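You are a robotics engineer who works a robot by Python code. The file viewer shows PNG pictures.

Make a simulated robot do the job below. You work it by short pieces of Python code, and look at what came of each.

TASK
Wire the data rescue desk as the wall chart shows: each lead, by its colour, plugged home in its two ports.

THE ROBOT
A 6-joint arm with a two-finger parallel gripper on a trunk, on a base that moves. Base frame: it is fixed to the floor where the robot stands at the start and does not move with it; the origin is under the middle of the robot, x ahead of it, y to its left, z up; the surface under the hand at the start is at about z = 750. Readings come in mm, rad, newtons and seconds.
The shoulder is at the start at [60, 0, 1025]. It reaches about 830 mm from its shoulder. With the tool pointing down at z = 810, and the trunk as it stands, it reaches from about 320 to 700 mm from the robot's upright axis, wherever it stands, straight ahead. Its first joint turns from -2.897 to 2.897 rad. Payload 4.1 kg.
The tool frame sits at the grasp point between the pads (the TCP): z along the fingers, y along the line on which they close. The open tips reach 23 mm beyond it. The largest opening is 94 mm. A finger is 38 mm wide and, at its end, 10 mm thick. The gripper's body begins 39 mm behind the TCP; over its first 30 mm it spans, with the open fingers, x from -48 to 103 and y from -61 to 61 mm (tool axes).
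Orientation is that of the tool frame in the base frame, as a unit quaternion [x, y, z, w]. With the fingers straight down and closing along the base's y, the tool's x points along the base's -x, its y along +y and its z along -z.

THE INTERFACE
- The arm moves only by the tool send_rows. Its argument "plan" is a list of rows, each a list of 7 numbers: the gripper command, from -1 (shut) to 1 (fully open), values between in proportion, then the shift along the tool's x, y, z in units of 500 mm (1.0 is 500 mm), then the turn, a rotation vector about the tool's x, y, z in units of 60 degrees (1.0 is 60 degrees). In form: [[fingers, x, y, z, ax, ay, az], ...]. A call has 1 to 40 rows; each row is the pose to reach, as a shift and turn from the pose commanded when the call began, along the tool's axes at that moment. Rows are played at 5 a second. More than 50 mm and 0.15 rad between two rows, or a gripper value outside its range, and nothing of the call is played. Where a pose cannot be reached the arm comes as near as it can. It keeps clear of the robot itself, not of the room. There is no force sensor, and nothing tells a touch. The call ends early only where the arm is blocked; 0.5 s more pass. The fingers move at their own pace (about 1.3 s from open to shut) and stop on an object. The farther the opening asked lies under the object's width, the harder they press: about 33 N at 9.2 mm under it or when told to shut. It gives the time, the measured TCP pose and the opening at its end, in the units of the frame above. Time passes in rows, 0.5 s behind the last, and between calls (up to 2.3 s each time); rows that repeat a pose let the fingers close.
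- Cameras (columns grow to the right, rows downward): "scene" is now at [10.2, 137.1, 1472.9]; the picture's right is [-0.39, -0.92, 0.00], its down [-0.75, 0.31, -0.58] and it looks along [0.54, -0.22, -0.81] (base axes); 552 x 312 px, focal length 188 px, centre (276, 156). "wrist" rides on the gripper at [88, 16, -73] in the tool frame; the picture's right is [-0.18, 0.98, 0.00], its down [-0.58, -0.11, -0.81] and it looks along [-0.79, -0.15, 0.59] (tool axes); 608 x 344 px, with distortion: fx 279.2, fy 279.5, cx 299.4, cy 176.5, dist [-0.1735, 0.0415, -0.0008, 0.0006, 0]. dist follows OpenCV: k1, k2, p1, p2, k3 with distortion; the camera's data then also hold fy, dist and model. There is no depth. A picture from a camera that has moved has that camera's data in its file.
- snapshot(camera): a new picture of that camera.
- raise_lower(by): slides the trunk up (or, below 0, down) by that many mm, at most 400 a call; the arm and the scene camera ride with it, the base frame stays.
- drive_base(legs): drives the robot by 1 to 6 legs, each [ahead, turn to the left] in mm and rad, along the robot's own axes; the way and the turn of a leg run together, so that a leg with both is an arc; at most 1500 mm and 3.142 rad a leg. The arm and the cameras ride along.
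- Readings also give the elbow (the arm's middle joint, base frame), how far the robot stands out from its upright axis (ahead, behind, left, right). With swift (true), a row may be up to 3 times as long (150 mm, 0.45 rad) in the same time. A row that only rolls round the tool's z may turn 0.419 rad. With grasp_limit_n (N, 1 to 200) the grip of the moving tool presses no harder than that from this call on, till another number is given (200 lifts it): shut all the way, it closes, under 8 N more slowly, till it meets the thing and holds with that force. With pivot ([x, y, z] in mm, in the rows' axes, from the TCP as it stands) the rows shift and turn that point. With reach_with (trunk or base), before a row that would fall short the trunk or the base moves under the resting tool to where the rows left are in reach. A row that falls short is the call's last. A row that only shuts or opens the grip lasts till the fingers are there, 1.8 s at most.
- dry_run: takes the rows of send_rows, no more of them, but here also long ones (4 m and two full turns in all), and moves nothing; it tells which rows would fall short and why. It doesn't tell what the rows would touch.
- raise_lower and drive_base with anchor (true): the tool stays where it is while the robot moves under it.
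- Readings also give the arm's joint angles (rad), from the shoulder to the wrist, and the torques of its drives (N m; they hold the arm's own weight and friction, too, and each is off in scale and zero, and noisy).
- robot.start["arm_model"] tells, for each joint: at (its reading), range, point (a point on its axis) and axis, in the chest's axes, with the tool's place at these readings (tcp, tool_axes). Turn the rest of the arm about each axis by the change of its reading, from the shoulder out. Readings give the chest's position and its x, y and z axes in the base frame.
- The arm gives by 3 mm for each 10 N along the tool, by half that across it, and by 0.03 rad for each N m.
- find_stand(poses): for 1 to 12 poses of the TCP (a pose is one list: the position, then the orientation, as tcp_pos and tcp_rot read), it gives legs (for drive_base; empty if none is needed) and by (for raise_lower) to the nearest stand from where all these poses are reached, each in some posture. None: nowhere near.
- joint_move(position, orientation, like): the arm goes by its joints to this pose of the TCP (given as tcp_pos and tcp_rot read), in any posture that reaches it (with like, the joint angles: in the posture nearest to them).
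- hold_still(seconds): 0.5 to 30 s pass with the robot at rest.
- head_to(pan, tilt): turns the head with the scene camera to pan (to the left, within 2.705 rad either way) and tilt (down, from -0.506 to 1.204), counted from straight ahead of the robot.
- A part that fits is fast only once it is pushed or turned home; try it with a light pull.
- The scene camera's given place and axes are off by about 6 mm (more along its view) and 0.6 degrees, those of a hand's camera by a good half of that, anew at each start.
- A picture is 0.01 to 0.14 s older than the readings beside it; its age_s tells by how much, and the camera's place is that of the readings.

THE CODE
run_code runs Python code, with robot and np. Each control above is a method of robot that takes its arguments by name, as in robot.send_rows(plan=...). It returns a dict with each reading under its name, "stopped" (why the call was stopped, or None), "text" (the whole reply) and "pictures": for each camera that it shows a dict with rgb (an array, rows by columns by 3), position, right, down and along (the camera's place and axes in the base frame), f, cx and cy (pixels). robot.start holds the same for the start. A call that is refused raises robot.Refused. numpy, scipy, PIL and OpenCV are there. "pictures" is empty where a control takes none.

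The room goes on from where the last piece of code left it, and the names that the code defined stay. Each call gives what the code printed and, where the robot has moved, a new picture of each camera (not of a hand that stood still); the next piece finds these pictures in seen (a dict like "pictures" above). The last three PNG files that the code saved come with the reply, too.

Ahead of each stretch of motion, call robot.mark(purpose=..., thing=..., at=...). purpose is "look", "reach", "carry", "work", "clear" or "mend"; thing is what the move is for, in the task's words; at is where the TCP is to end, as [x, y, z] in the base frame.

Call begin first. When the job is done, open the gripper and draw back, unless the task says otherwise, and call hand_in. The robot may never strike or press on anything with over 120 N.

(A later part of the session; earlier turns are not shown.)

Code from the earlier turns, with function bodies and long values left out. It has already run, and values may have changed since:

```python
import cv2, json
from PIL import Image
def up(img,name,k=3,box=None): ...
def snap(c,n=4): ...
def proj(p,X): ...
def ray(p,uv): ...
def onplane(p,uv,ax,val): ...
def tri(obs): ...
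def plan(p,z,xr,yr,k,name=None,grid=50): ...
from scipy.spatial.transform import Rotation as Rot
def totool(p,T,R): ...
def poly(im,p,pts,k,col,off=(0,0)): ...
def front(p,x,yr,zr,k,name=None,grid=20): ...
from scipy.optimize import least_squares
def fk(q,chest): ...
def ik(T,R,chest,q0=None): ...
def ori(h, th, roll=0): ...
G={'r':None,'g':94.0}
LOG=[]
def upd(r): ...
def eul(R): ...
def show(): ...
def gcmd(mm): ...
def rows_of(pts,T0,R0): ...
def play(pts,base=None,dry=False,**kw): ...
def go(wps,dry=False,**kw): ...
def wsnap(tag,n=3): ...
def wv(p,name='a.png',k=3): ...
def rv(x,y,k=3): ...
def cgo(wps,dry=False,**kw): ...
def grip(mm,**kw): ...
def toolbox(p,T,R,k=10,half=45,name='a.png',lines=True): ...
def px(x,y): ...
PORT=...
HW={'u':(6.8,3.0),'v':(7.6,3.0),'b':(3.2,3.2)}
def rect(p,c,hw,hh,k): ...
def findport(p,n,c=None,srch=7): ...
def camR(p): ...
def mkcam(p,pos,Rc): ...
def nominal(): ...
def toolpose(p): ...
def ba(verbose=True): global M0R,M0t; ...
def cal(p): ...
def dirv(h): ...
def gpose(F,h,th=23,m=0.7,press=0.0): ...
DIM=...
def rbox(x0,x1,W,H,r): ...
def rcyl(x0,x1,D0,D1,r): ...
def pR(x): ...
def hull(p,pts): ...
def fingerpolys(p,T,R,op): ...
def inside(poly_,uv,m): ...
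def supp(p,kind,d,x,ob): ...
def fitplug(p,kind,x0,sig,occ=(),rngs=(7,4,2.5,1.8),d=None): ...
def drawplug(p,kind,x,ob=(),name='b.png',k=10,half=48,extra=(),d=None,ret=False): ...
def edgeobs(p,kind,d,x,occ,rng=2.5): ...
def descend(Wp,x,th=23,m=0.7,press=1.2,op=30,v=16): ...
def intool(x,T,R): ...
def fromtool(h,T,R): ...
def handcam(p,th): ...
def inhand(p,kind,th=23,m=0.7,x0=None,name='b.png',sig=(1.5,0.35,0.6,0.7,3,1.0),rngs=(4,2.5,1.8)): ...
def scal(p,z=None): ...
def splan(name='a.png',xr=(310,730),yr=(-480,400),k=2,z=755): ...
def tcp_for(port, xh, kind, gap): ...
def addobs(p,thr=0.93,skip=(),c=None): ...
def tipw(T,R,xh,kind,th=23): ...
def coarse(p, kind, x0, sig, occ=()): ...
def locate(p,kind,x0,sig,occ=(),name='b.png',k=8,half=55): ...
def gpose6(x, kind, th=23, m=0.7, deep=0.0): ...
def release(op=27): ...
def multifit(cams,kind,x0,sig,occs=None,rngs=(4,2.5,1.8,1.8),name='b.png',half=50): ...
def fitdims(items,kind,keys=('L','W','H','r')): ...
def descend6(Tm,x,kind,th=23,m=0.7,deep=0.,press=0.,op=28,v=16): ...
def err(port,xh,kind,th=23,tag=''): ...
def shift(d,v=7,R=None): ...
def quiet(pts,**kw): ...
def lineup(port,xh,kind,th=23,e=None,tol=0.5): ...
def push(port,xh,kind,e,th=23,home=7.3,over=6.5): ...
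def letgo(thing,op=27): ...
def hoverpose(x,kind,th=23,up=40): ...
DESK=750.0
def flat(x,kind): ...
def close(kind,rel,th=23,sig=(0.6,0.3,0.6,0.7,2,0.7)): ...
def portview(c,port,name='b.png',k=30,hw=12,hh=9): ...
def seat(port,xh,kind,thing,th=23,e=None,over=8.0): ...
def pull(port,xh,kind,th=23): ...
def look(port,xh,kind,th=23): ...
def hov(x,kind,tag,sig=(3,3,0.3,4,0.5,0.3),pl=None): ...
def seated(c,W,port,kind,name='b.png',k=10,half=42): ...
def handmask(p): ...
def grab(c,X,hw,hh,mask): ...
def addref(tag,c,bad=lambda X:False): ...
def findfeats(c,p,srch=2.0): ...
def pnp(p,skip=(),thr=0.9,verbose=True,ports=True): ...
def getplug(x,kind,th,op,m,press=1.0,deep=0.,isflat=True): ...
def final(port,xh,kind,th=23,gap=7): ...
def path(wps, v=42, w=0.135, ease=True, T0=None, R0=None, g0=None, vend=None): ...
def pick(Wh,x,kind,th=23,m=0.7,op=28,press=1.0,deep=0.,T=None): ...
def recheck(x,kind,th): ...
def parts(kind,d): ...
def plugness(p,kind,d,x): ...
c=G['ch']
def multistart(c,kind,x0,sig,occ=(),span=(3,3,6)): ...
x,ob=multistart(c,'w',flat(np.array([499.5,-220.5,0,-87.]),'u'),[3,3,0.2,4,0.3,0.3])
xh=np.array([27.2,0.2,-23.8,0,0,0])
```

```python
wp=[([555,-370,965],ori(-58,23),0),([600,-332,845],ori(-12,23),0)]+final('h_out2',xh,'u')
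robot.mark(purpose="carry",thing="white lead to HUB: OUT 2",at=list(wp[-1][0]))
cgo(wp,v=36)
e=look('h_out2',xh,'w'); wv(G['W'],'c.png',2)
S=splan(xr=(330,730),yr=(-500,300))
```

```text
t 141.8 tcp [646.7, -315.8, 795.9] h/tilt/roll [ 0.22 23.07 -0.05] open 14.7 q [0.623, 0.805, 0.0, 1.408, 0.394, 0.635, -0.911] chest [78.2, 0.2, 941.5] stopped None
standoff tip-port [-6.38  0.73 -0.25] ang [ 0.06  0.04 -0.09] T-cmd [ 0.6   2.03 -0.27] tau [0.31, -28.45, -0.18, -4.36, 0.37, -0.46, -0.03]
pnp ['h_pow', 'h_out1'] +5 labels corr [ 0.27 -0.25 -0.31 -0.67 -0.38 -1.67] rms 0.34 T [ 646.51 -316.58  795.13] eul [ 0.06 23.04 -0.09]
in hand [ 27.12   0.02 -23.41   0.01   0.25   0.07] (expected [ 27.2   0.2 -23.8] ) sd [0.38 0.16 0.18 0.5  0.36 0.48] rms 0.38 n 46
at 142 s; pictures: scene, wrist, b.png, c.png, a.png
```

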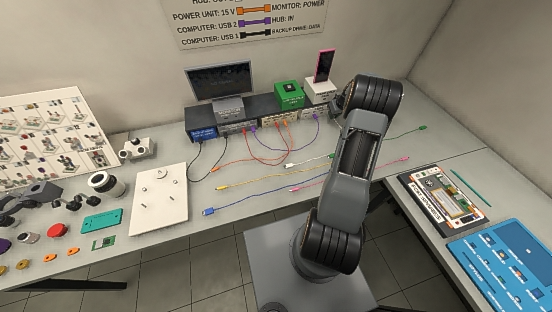

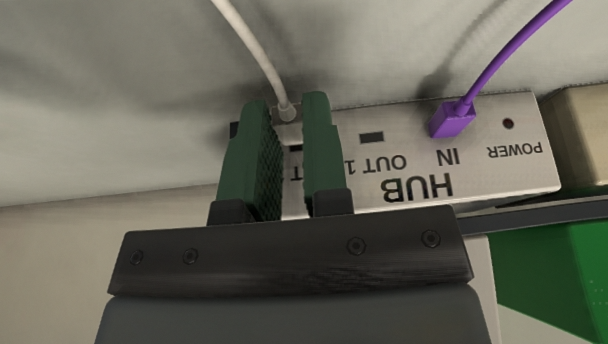

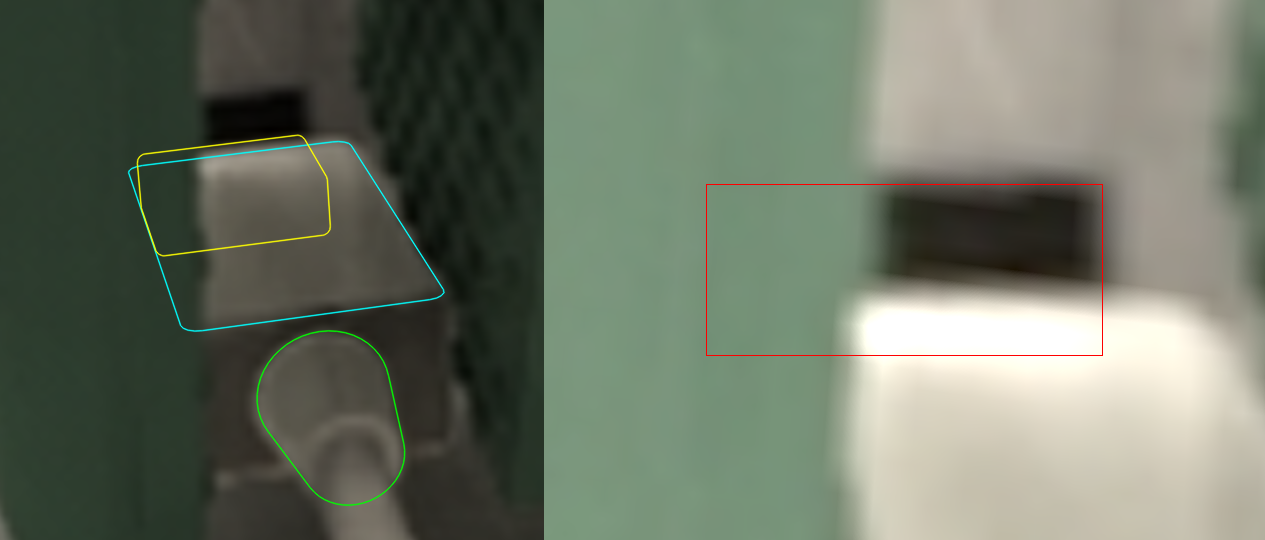

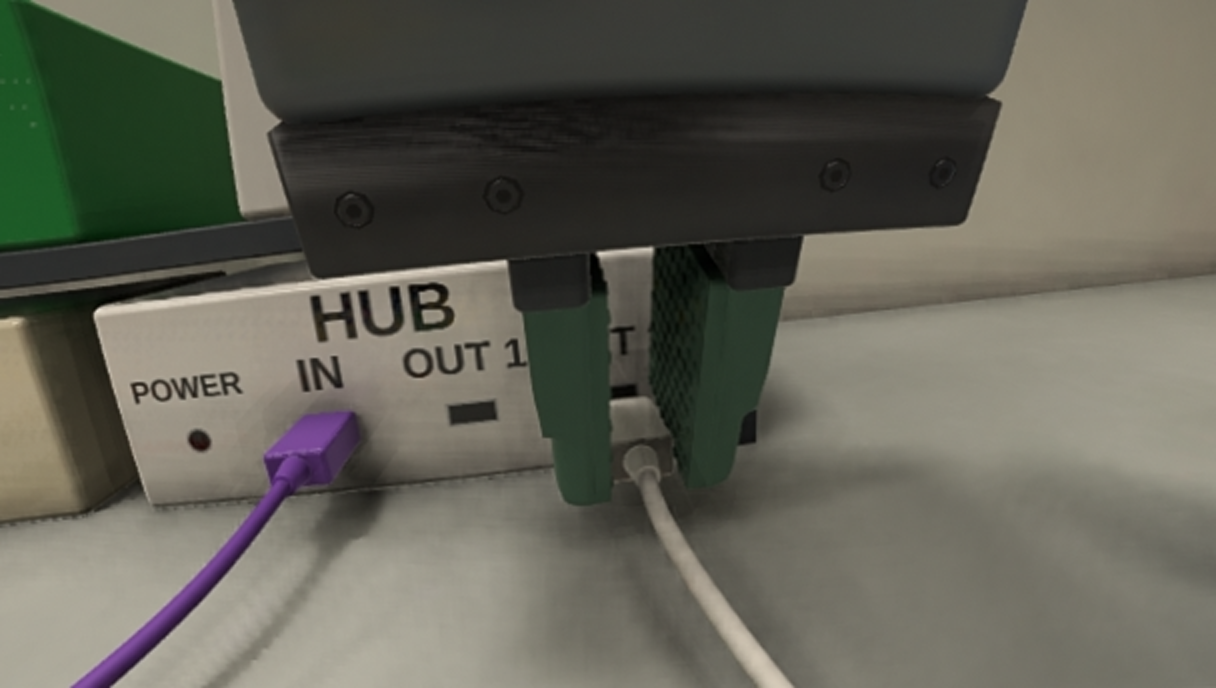

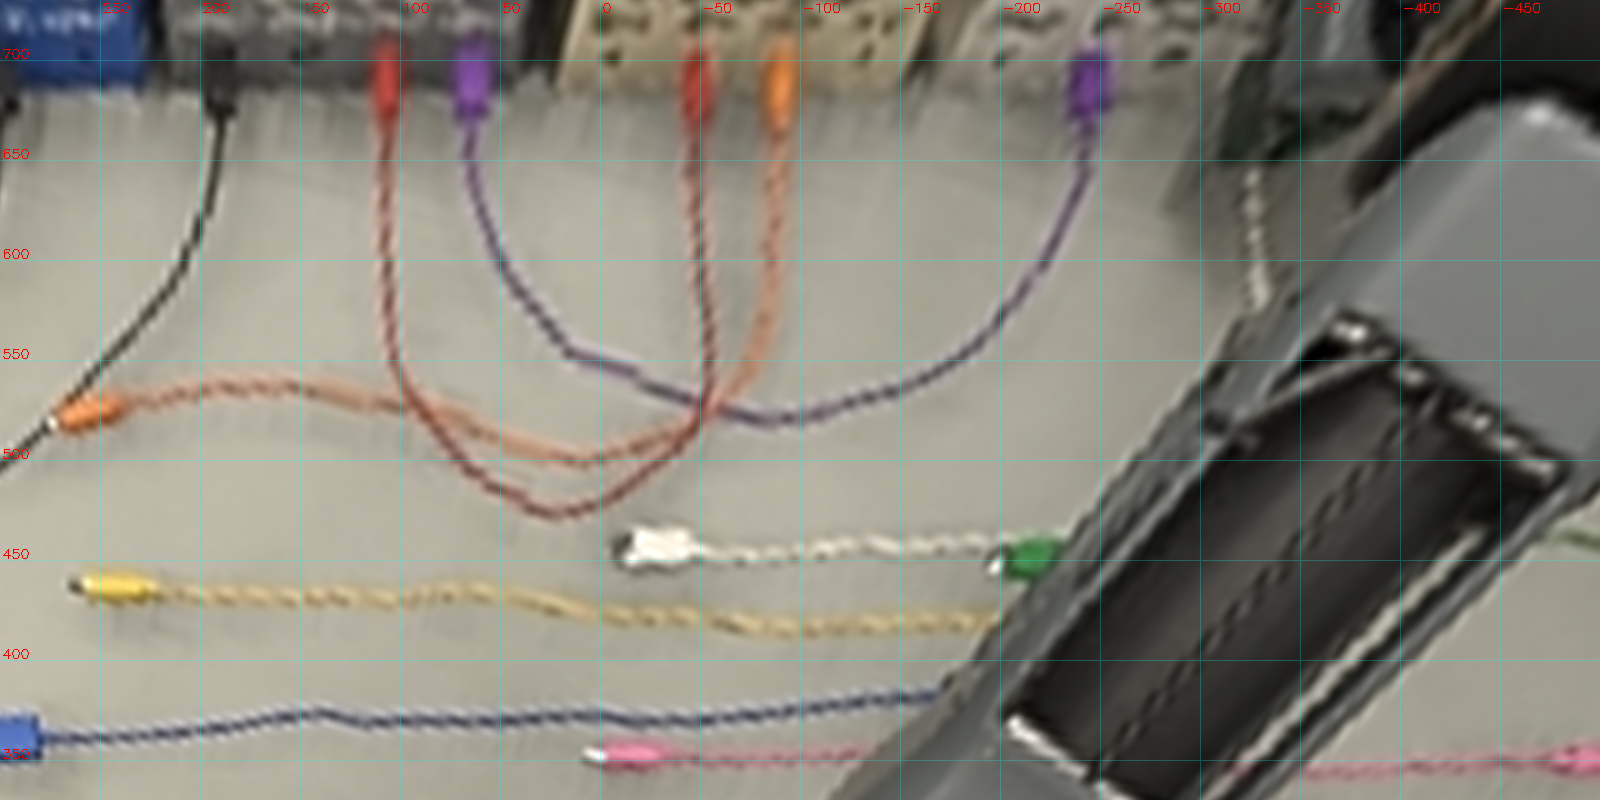

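```python
xh=np.array([27.2,0.15,-23.6,0,0,0])
ok=seat('h_out2',xh,'u',"white plug into HUB: OUT 2",th=23,e=e+[0,-0.05,0.2])
print(G['r']['chest position'],G['nob'])
```

```text
lined tip-port [-2.2  -0.55  0.79] ang [ 0.05 -0.08 -0.14] T-cmd [0.95 1.5  0.45] tau [0.01, -28.32, -0.28, -4.52, 0.34, -0.45, -0.06]
lined tip-port [-0.99  0.29  0.64] ang [ 0.03  0.11 -0.15] T-cmd [1.08 1.81 0.82] tau [0.06, -28.01, -0.35, -4.58, 0.34, -0.51, -0.01]
pushed tip-port [8.2  0.14 0.61] ang [ 0.12 -0.55  0.07] T-cmd [-6.75  1.74  1.79] tau [-7.38, -30.16, -0.23, -7.62, 2.44, -4.06, -0.07]
pulled tip-port [8.05 0.13 0.71] ang [-0.04  0.34 -0.35] T-cmd [2.23 2.01 1.13] tau [0.65, -26.21, -0.24, -3.61, 0.1, 0.56, -0.08]
HOLDS
[77.7, 0.6, 940.5] (2, 6)
at 145 s; pictures: scene, wrist
```

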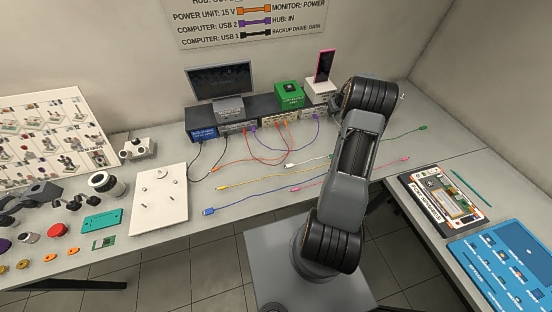

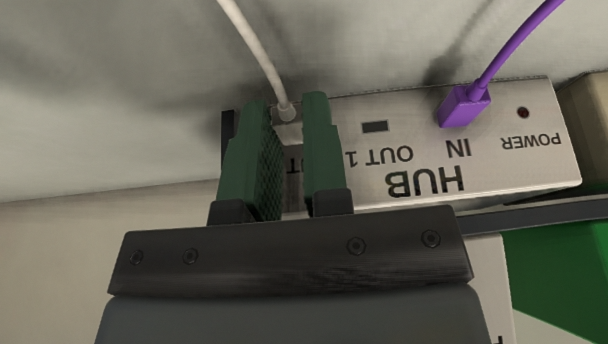

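```python
tests={'blueR':gpose6(flat(np.array([383,-201,0,-88.]),'v'),'v',23),'pinkL':gpose6(flat(np.array([352,-1,0,90.]),'b'),'b',23),'blueL':gpose6(flat(np.array([360,308,0,90.]),'v'),'v',12),
'yelR':gpose6(flat(np.array([418,-253,0,-90.]),'b'),'b',12),'whiteL':gpose6(flat(np.array([458,-17,0,90.]),'u'),'u',12),'dock':(np.array([664,-272,875.]),ori(0,12)),'bkpow':(np.array([664,257,793.]),ori(0,12)),
'rod20':(np.array([548,-537,892.]),ori(-50,20)),'rod30':(np.array([548,-537,892.]),ori(-50,30))}
for bx in(78,35):
    print(bx)
    for n,(T,R) in tests.items():
        q,e_=ik(T,R,np.array([bx,0,940.])); print('  ',n,q.round(2),round(e_,1))
```

```text
78
   blueR [ 0.41  0.21  2.54 -1.05  0.42  2.11] 0.0
   pinkL [ 0.42  0.2   2.57  0.58  0.69 -2.52] 15.0
   blueL [-0.84  0.32  2.3   0.38  0.39 -1.07] 0.0
   yelR [ 0.6   0.34  2.27 -0.41  0.44  1.34] 0.0
   whiteL [ 0.24  0.32  2.31  0.37  0.6  -2.12] 0.0
   dock [ 0.51  0.73  1.24  0.12  0.98 -0.57] 0.0
   bkpow [-0.48  0.82  1.34 -0.14  0.79  0.57] 0.0
   rod20 [ 0.92  0.97  0.8   0.02  1.03 -0.06] 0.0
   rod30 [ 0.93  0.84  1.06  0.04  0.72 -0.08] 0.0
35
   blueR [ 0.35  0.29  2.4  -0.93  0.47  2.03] 0.0
   pinkL [ 0.36  0.23  2.5   0.64  0.66 -2.49] 0.0
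   blueL [-0.75  0.39  2.19  0.36  0.44 -1.14] 0.0
   yelR [ 0.54  0.42  2.14 -0.38  0.51  1.36] 0.0
   whiteL [ 0.21  0.41  2.16  0.34  0.65 -2.06] 0.0
   dock [ 0.47  0.88  0.98  0.11  1.1  -0.51] 0.0
   bkpow [-0.45  0.96  1.1  -0.12  0.9   0.51] 0.0
   rod20 [ 0.87  1.24  0.29 -0.    1.27  0.  ] 0.0
   rod30 [ 0.87  0.97  0.83 -0.    0.82  0.  ] 0.0
at 145 s; pictures: none, as the robot has not moved
```

```python
S=splan(xr=(300,730),yr=(-760,400),k=1.4)
Image.fromarray(cv2.resize(S['rgb'],None,fx=2.5,fy=2.5,interpolation=cv2.INTER_CUBIC)).save('b.png')
```

```text
at 145 s; pictures: a.png, b.png
```

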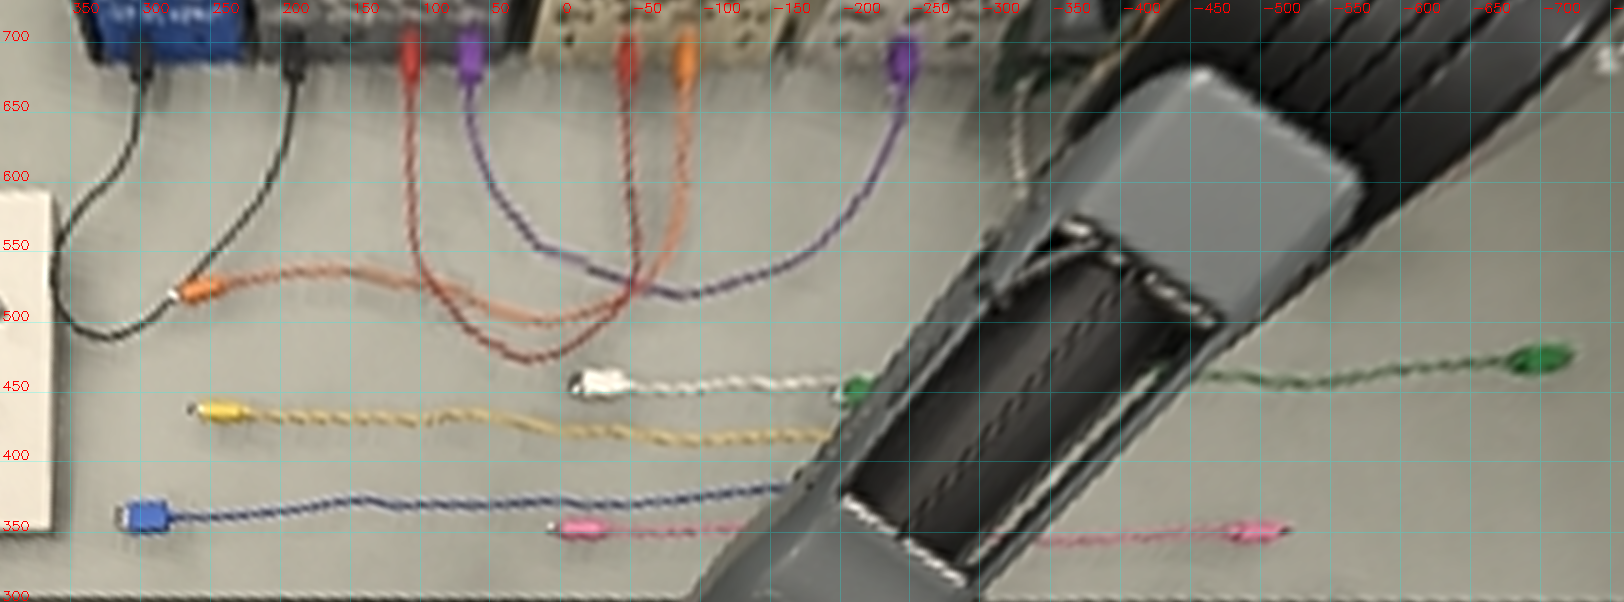

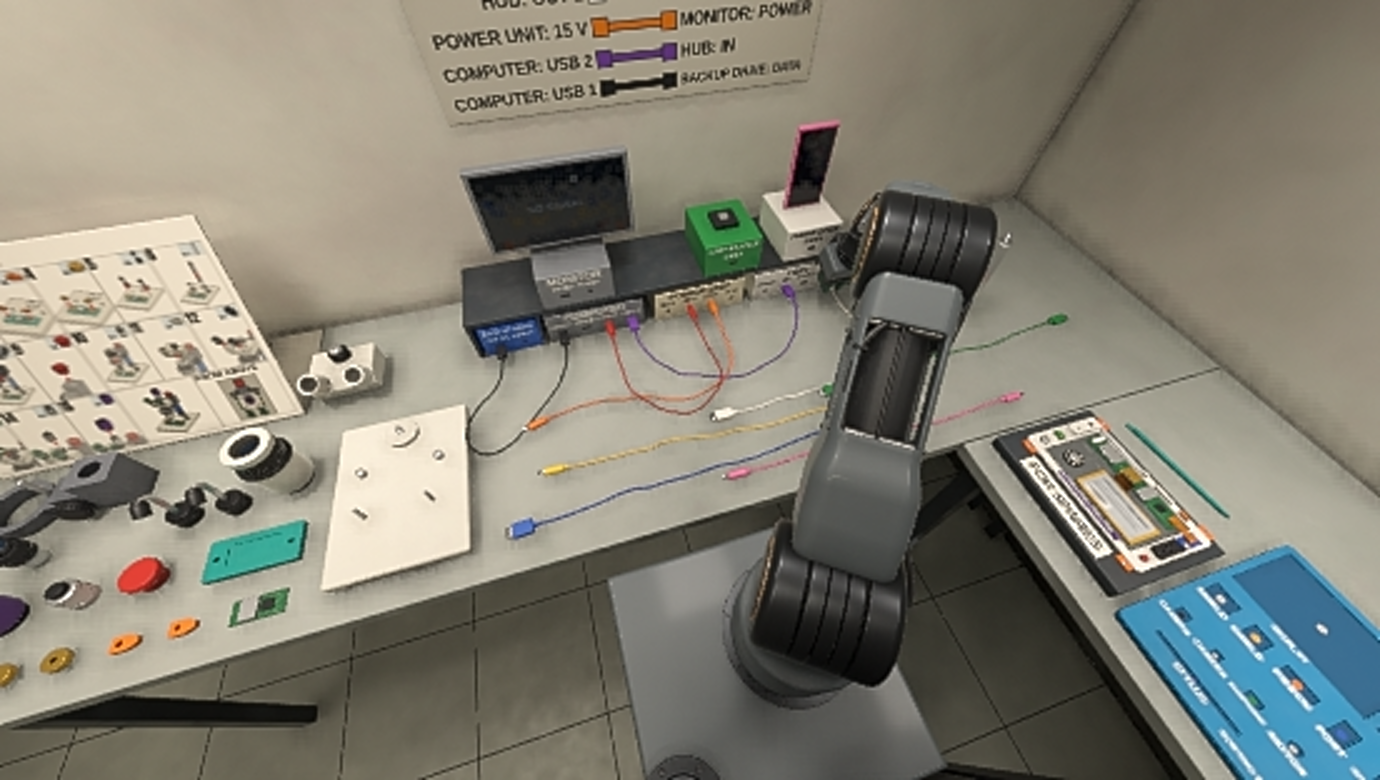

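```python
w0=letgo("white plug in HUB: OUT 2",op=32)
xb=flat([383,-201,0,-88],'v'); Th,Rh=hoverpose(xb,'v',23)
robot.mark(purpose="reach",thing="blue lead's plug",at=list(Th))
wp=[w0,(np.array([600,-300,848.]),ori(-15,23),32),(Th+[43+30,-15,20],ori(-75,23),32),(Th+[43,0,0],Rh,32)]
cgo(wp,dry=True)
print(Th, G['r']['chest position'] if 'chest position' in G['r'] else [k for k in G['r']])
```

```text
every row is in reach
[ 381.95 -170.84  818.6 ] [78.5, -0.0, 941.0]
at 146 s; pictures: scene, wrist
```

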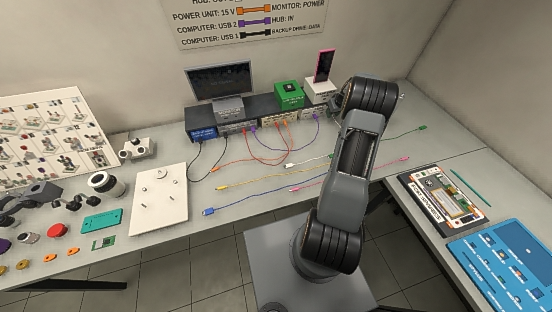

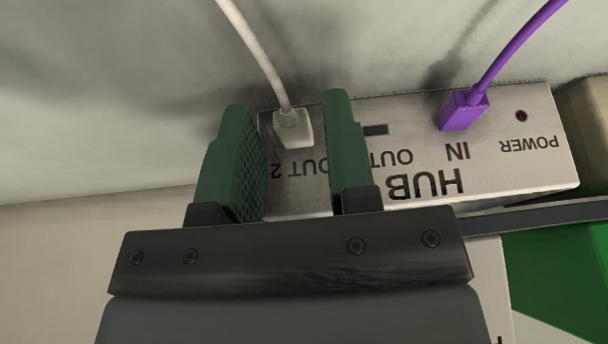

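```python
cgo(wp)
c0=np.array(G['r']['chest position']); Tb=G['T'].copy(); Rb=G['R'].copy()
r=upd(robot.drive_base(legs=[[-43,0]]))
print(r['text'])
c1=np.array(r['chest position']); print(c0,c1,G['T']-Tb, Rot.from_matrix(G['R']@Rb.T).as_rotvec(), G['T']-G['cT'])
```

```text
t 149.6 tcp [423.9, -169.5, 819.2] h/tilt/roll [-88.06  23.1    0.18] open 31.6 q [0.339, 0.157, 0.0, 2.4, -0.756, 0.56, 1.841] chest [78.6, -0.0, 941.0] stopped None
time: 150.6
tcp_pos: [381.8, -169.1, 819.8]
tcp_rot: [0.681, 0.705, -0.138, 0.144]
opening: 31.6
joint angles: [0.339, 0.155, 0.0, 2.4, -0.752, 0.562, 1.838]
joint torques: [0.03, -13.3, -0.33, -3.46, -0.28, 0.1, -0.04]
elbow: [175.1, -28.0, 1244.8]
trunk travel left (down, up): [-370.0, 220.0]
robot x, y, heading: [36.1, -3.6, -0.003]
stands out: [397.0, 255.0, 273.0, 268.0]
chest position: [34.6, 0.2, 939.8]
chest axes: [[1.0, -0.0002, 0.0004], [0.0002, 1.0, 0.0], [-0.0004, 0.0, 1.0]]
head pan, tilt: [-0.3, 0.949]
[ 78.6  -0.  941. ] [ 34.6   0.2 939.8] [-42.1   0.4   0.6] [0. 0. 0.] [-43.15   1.74   1.2 ]
at 151 s; pictures: scene, wrist
```

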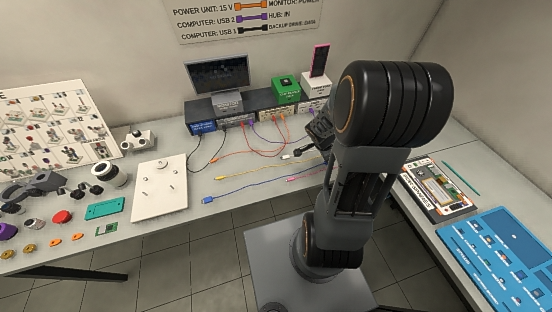

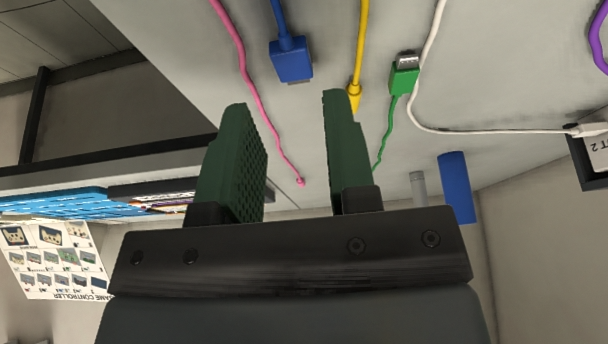

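```python
G['cT']=G['T']-np.array([0.5,1.5,0.5])
x=hov(xb,'v','blue R')
```

```text
plug [ 383.74 -200.48  754.88  -88.84   -0.16    0.03] sd [0.14 0.39 0.26 0.4  0.41 0.28] rms 0.59 n 115
at 151 s; pictures: c.png, a.png
```

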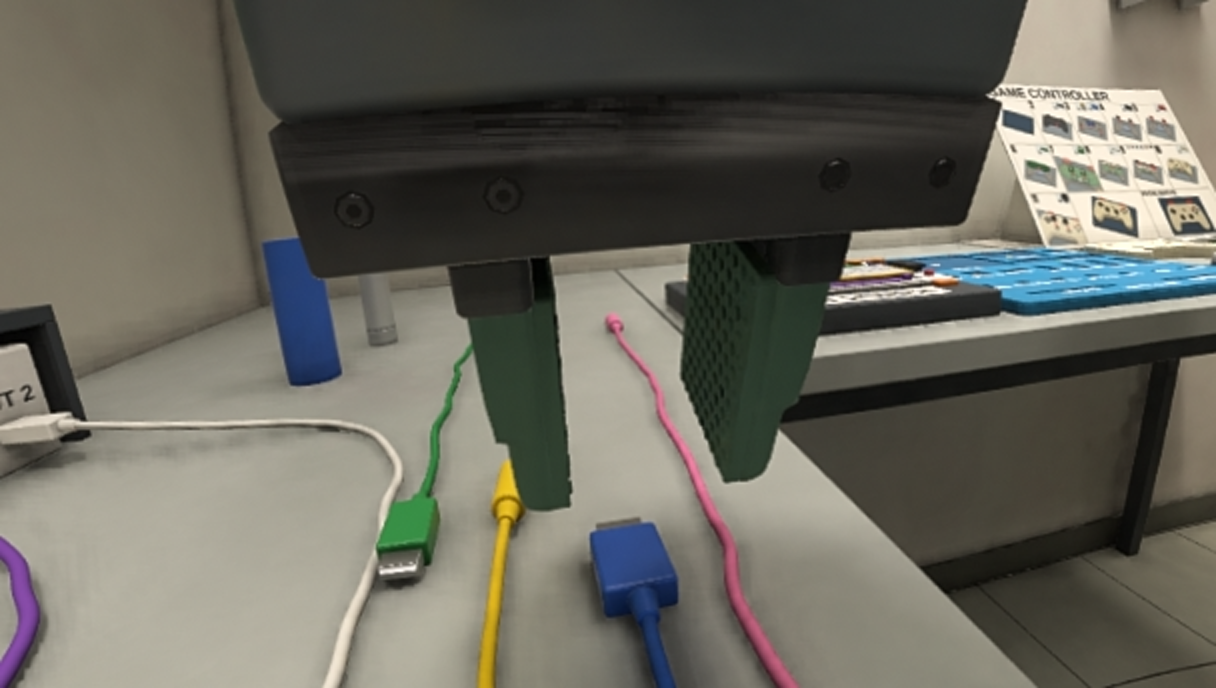

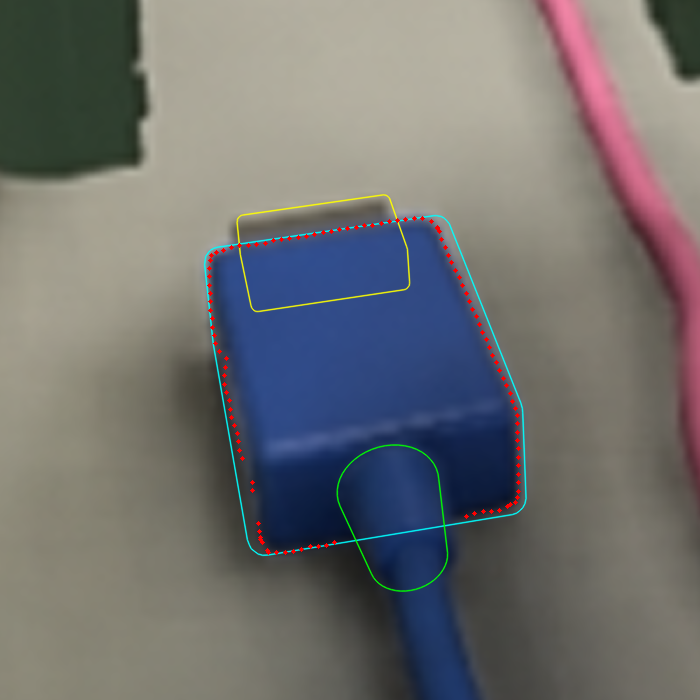

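```python
c=G['ch']; W=G['Wh']; T,R=toolpose(W); occ=fingerpolys(c,T,R,W['open'])
d=dict(DIM['v']); xx=x.copy()
for it in range(3):
    ob=edgeobs(c,'v',d,xx,occ,2.2)
    def f(z):
        dd=dict(d,W=z[4],H=z[5],L=z[6]); xp=np.r_[z[0],z[1],DESK+z[5]/2+z[3],z[2],0,0]
        return np.r_[supp(c,'v',dd,xp,ob)/0.3,z[3]/0.3,(z[6]-27.65)/0.3]
    s=least_squares(f,np.r_[xx[0],xx[1],xx[3],0,d['W'],d['H'],d['L']],loss='soft_l1'); z=s.x
    d=dict(d,W=z[4],H=z[5],L=z[6]); xx=np.r_[z[0],z[1],DESK+z[5]/2+z[3],z[2],0,0]
    print(z,np.sqrt(np.diag(np.linalg.inv(s.jac.T@s.jac))),supp(c,'v',d,xx,ob).std())
drawplug(c,'v',xx,ob,'a.png',k=10,half=36,d=dict(d,tl=8.3,tw=14.2))
print(HW, PORT['c_vid'])
```

```text
[ 384.07 -201.46  -87.46    0.08   19.44    9.17   28.36] [0.09 0.58 0.3  0.31 0.14 0.25 0.37] 0.4543428227422654
[ 384.18 -200.74  -87.19    0.03   19.5     9.79   27.75] [0.08 0.45 0.26 0.3  0.12 0.17 0.23] 0.29620750424609055
[ 384.24 -200.65  -86.93   -0.     19.47    9.88   27.63] [0.08 0.44 0.29 0.3  0.12 0.16 0.22] 0.2856182001578904
{'u': (6.8, 3.0), 'v': (7.6, 3.0), 'b': (3.2, 3.2)} (144, 0, 'v')
at 151 s; pictures: a.png
```

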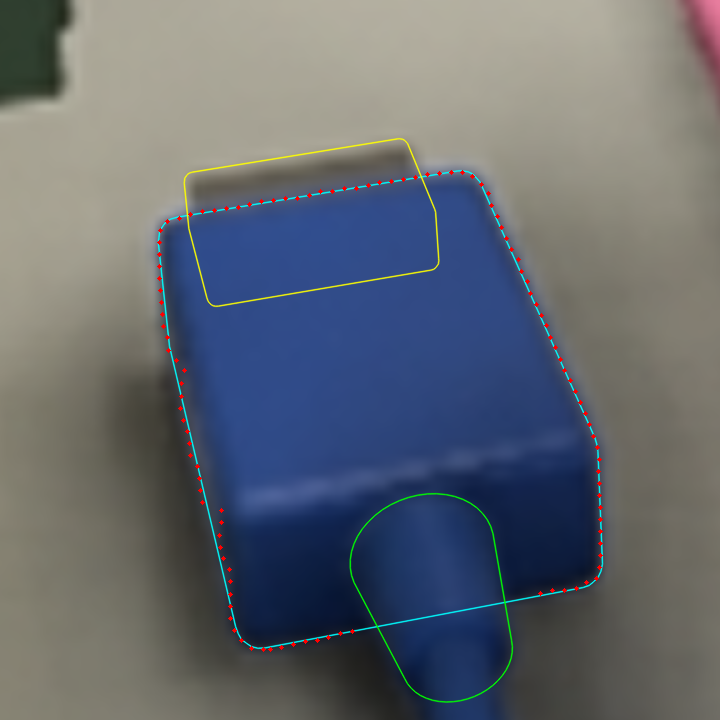

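```python
DIM['v'].update(W=19.5,H=9.9,L=27.65,tl=8.3,tw=13.8,r=1.5)
xh=getplug(xx,'v',23,32,0.55)
```

```text
down: T [ 384.47 -174.38  781.  ] target [ 382.79 -173.66  778.6 ] plug [ 383.9  -201.23  754.93  -87.01    0.48    0.26] rel [ 26.65  -1.98 -26.21] rms 0.55 open 31.5
opening 18.9
in hand [ 26.96   0.15 -25.64  -0.4    0.5    0.43] (expected [ 26.84   0.1  -26.28] ) sd [0.36 0.13 0.17 0.33 0.46 0.41] rms 0.30 n 64
at 153 s; pictures: scene, wrist, b.png
```

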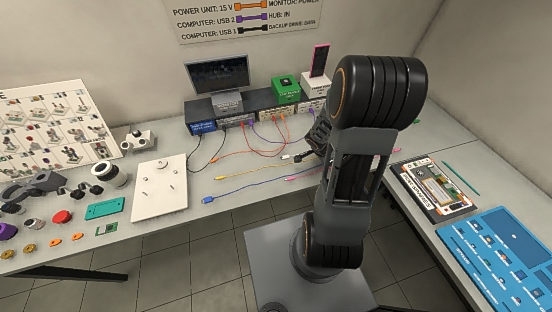

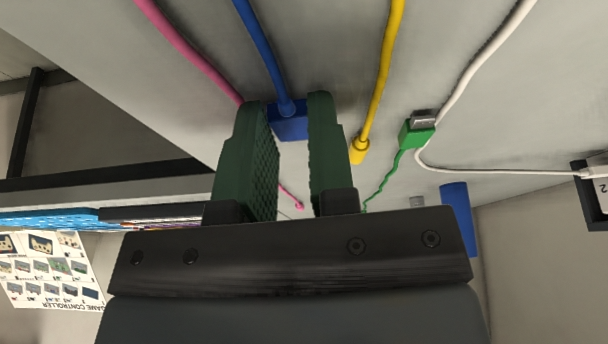

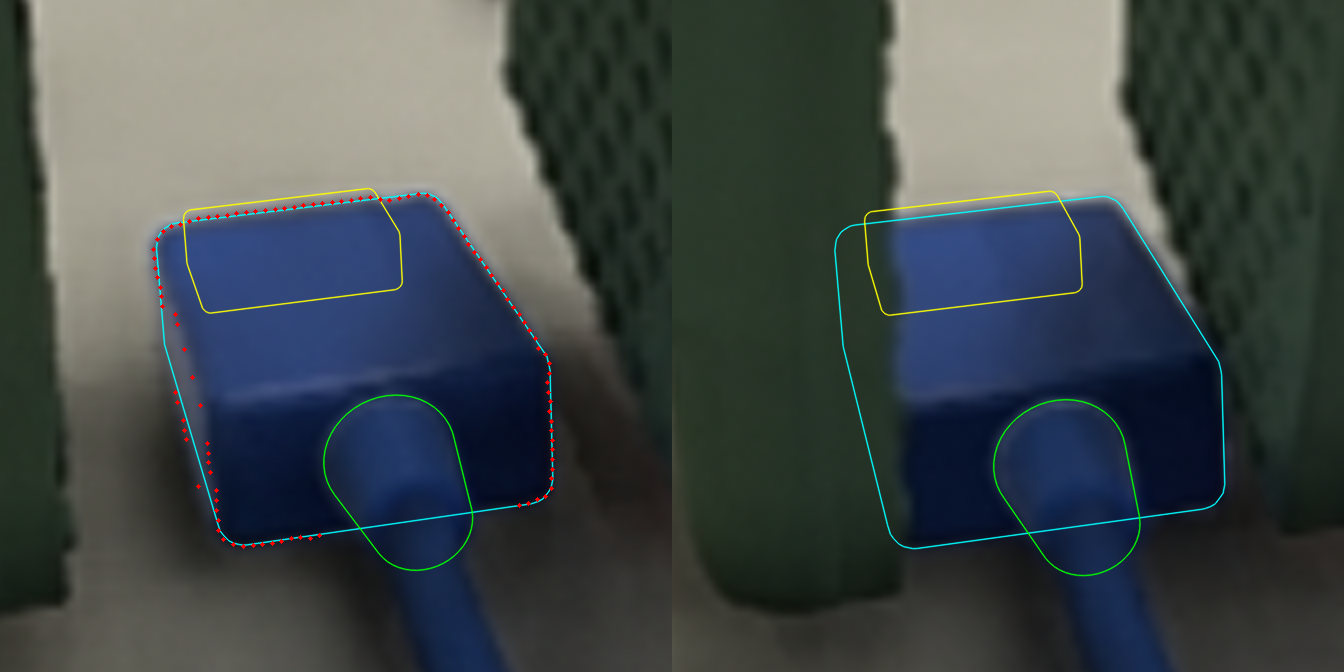

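```python
print(G['T'],G['cT'],G['T']-G['cT'],eul(G['R']),eul(G['cR']),G['r']['joint torques'],G['r']['joint angles'],G['r']['chest position'])
for p in LOG[-3:]: print(p['tag'],p['T'],toolpose(p)[0],eul(p['R']))
wv(LOG[-2],'a.png',2); wv(LOG[-1],'c.png',2)
```

```text
[ 380.8 -173.5  780.4] [ 382.93 -175.12  776.77] [-2.13  1.62  3.63] [-86.68  22.9   -0.75] [-86.93  23.     0.  ] [-1.93, -11.45, -0.4, -3.48, 0.21, -2.09, 0.19] [0.353, 0.286, 0.0, 2.396, -0.909, 0.475, 1.984] [34.2, 0.2, 939.8]
hover blue R [ 381.8 -169.1  819.8] [ 381.16 -169.14  820.13] [-88.    23.     0.09]
down [ 385.2 -173.7  781.2] [ 384.47 -174.38  781.  ] [-87.03  23.27  -0.03]
grip [ 380.8 -173.5  780.4] [ 380.75 -173.94  781.06] [-86.68  22.9   -0.75]
at 153 s; pictures: a.png, c.png
```

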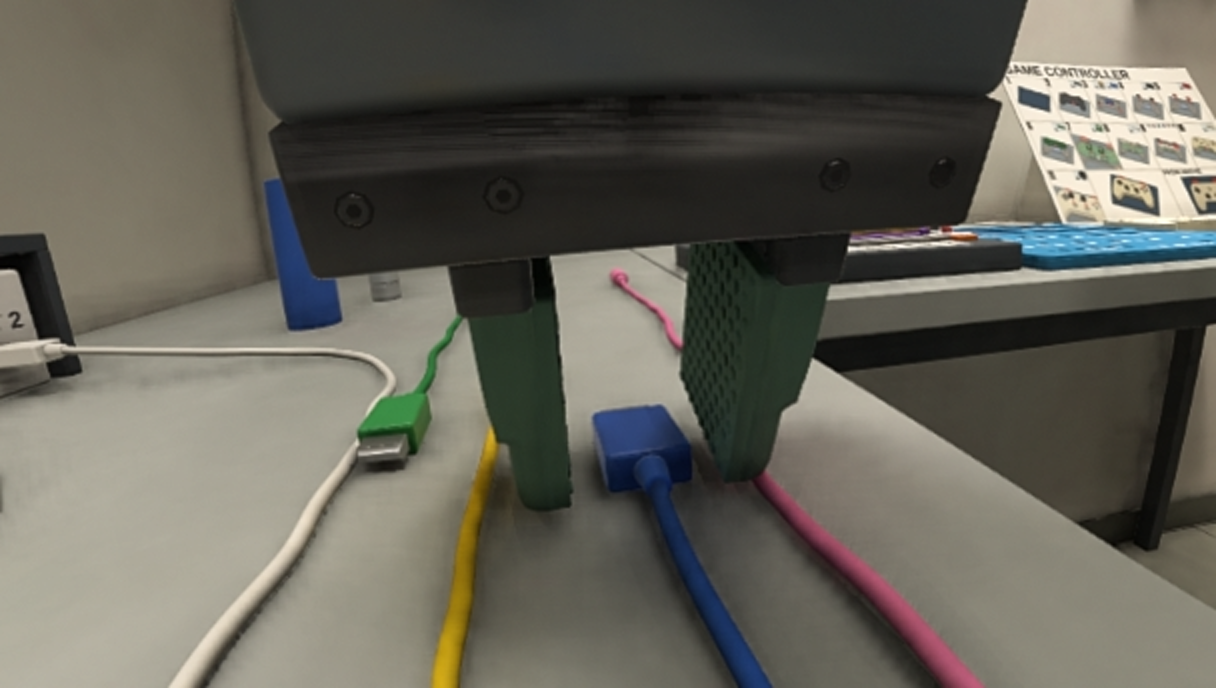

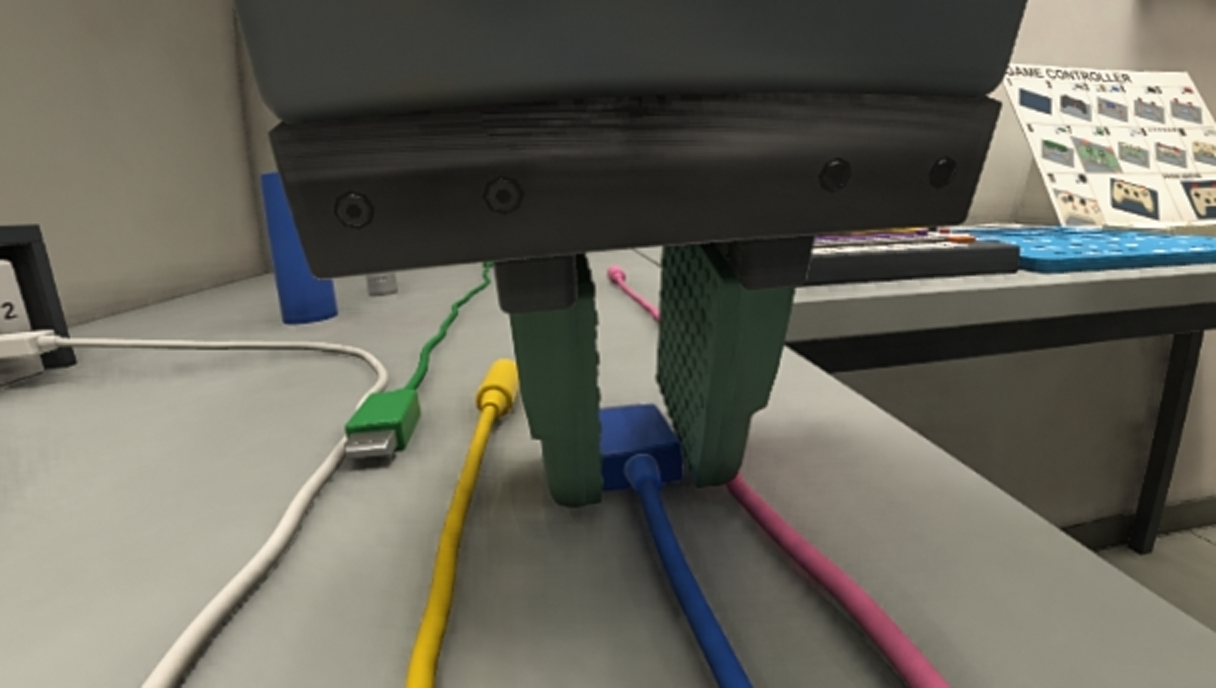

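```python
Rg=G['cR']; c0=G['cT'].copy()
robot.mark(purpose="mend",thing="blue lead's plug",at=[388,-173.5,778.6])
pts=path([(c0+[0,0,6],Rg,0),(c0+[5.5,0.3,6],Rg,0),(c0+[5.5,0.3,3.6],Rg,0)],T0=c0,R0=Rg,v=6,ease=False)
pts+=[(pts[-1][0],Rg,25)]
quiet(pts)
quiet([(c0+[5.5,0.3,1.0],Rg,25)])
Wt=wsnap('tmp',1); T,R=toolpose(Wt); print(T,G['T']-G['cT'],G['r']['joint torques'])
x0=np.r_[T[:2]+27*dirv(-87)[:2],DESK+4.95,-87,0,0]
rel=recheck(x0,'v',23); Image.fromarray(G['imd']).save('b.png')
```

```text
[ 387.5  -174.64  779.66] [-0.83 -0.08  1.33] [-0.01, -14.92, -0.32, -2.92, -0.34, 0.13, 0.0]
T [ 387.5  -174.64  779.66] plug [ 389.19 -202.78  754.47  -86.76    0.86   -0.16] rel [ 28.1    0.23 -25.28] rms 0.49
at 155 s; pictures: scene, wrist, b.png
```

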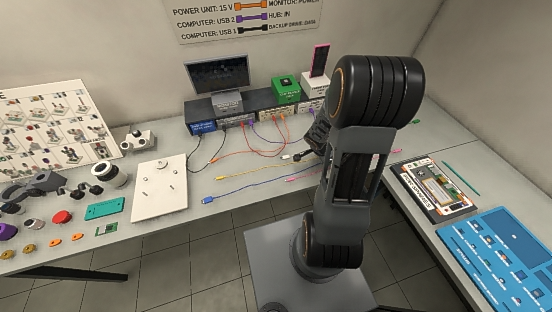

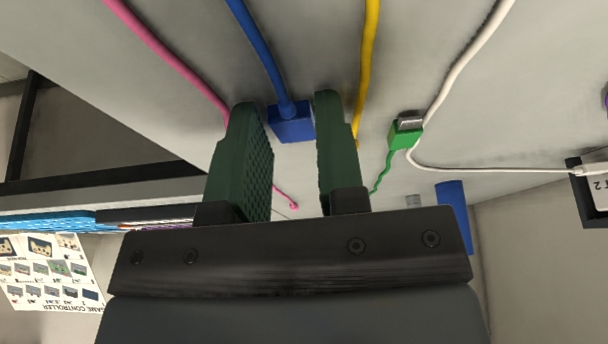

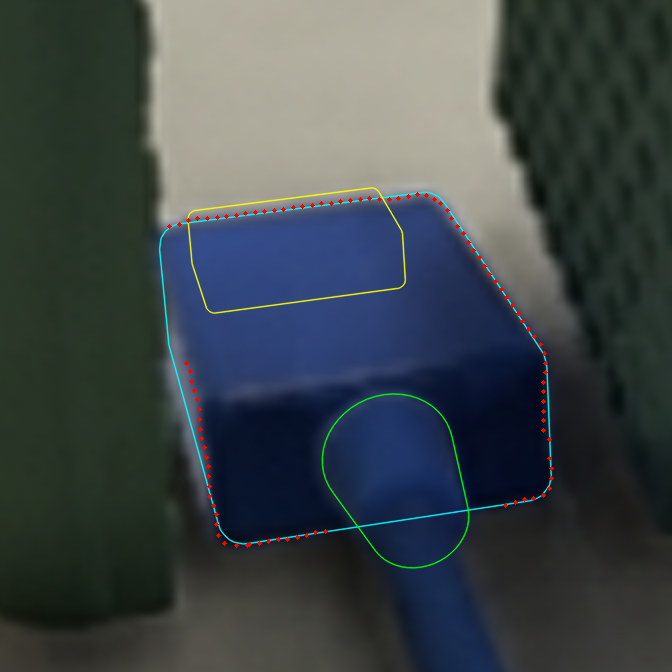

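```python
quiet([(G['cT']+[0,-0.6,-2.0],Rg,25)])
print(G['T']-G['cT'],G['r']['joint torques'])
rel=recheck(np.r_[389.2,-202.4,DESK+4.95,-86.8,0,0],'v',23)
if abs(rel[0]-27.2)<1.3 and rel[2]>-24.6:
    xh=close('v',np.array([0.5*rel[0]+0.5*27.2,0,rel[2]]),23,sig=(0.4,0.25,0.5,0.6,0.8,0.5))
```

```text
[0.57 1.42 3.13] [-0.17, -14.26, -0.2, -2.48, -0.06, -0.3, -0.03]
T [ 387.96 -173.95  778.63] plug [ 389.16 -202.75  754.24  -86.62    0.94   -0.54] rel [ 28.73  -0.27 -24.5 ] rms 0.57
at 156 s; pictures: scene, wrist
```

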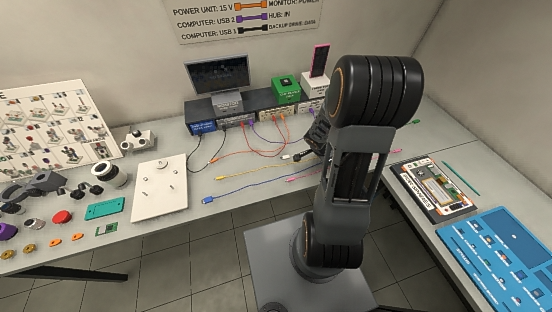

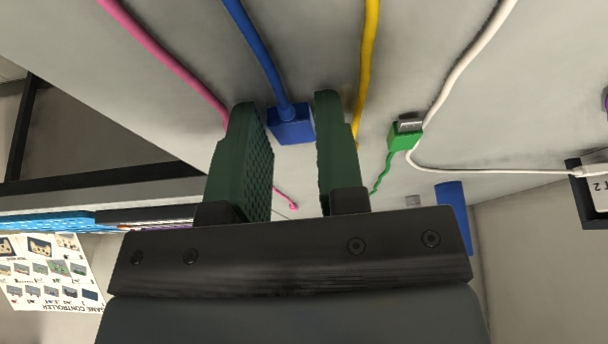

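```python
xh=close('v',np.array([27.8,0,-24.1]),23,sig=(0.5,0.25,0.5,0.6,0.8,0.5)); print(G['T'],G['T']-G['cT'])
```

```text
opening 18.8
in hand [ 27.61   0.01 -23.99   0.3    0.64   0.35] (expected [ 27.8   0.1 -24.1] ) sd [0.43 0.15 0.18 0.44 0.46 0.41] rms 0.37 n 53
[ 390.1 -172.9  778.4] [1.67 2.52 2.63]
at 156 s; pictures: scene, wrist, b.png
```

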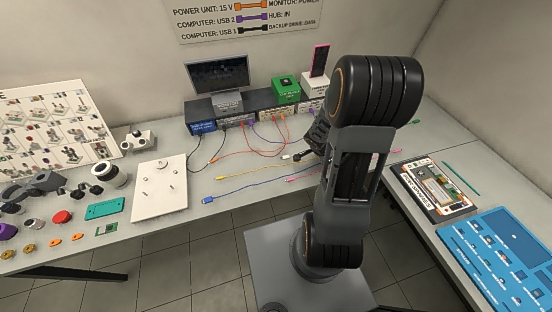

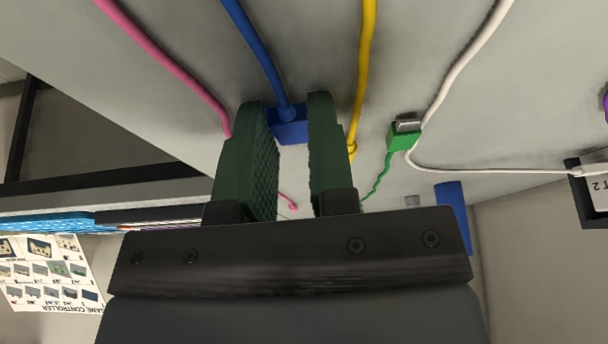

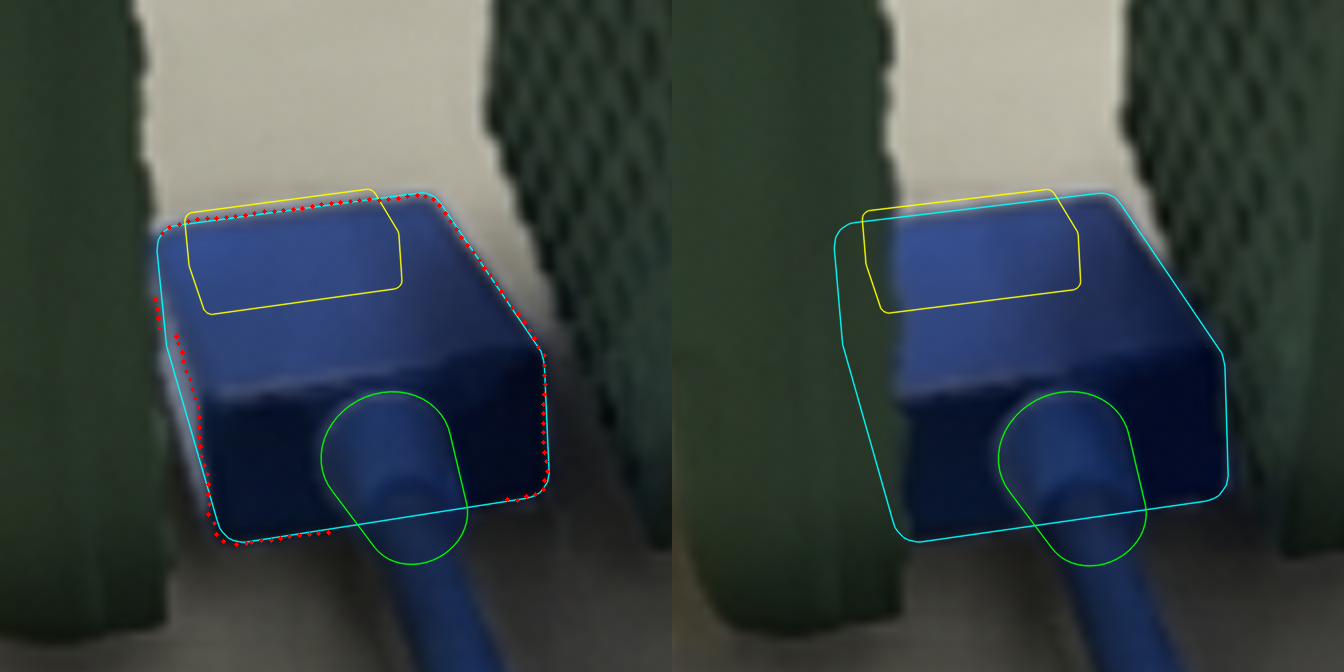

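```python
xh=np.array([27.5,0.15,-23.85,0,0,0]); port='c_vid'
robot.mark(purpose="carry",thing="blue plug to COMPUTER: VIDEO",at=list(tcp_for(port,xh,'v',7)))
wp=[(G['cT']+[2,6,45],G['cR'],0),(np.array([415,-110,890.]),ori(-72,23),0),(np.array([480,10,925.]),ori(-40,23),0),(np.array([565,120,868.]),ori(-8,23),0),(np.array([608,146,812.]),ori(0,23),0)]+final(port,xh,'v',23)
cgo(wp,dry=True); cgo(wp)
e=look(port,xh,'v',23)
```

```text
every row is in reach
t 160.1 tcp [644.4, 150.8, 794.4] h/tilt/roll [-0.   23.07  0.  ] open 18.8 q [-0.304, 0.696, 0.0, 1.606, -0.265, 0.468, 0.52] chest [35.0, 0.2, 939.8] stopped None
standoff tip-port [-9.01  1.17  0.01] ang [-0.12  0.09  0.02] T-cmd [-2.05  2.54 -0.04] tau [0.44, -25.99, -0.4, -4.23, -0.26, -0.65, 0.03]
pnp ['bk_pow', 'p12'] +22 labels corr [-0.72  0.3   0.78  0.01 -1.26 -1.31] rms 0.14 T [643.79 150.7  795.41] eul [-0.12 23.09  0.02]
in hand [ 27.46   0.06 -23.57  -0.01   0.75   0.04] (expected [ 27.5    0.15 -23.85] ) sd [0.37 0.13 0.18 0.36 0.49 0.45] rms 0.43 n 54
at 160 s; pictures: scene, wrist, b.png
```

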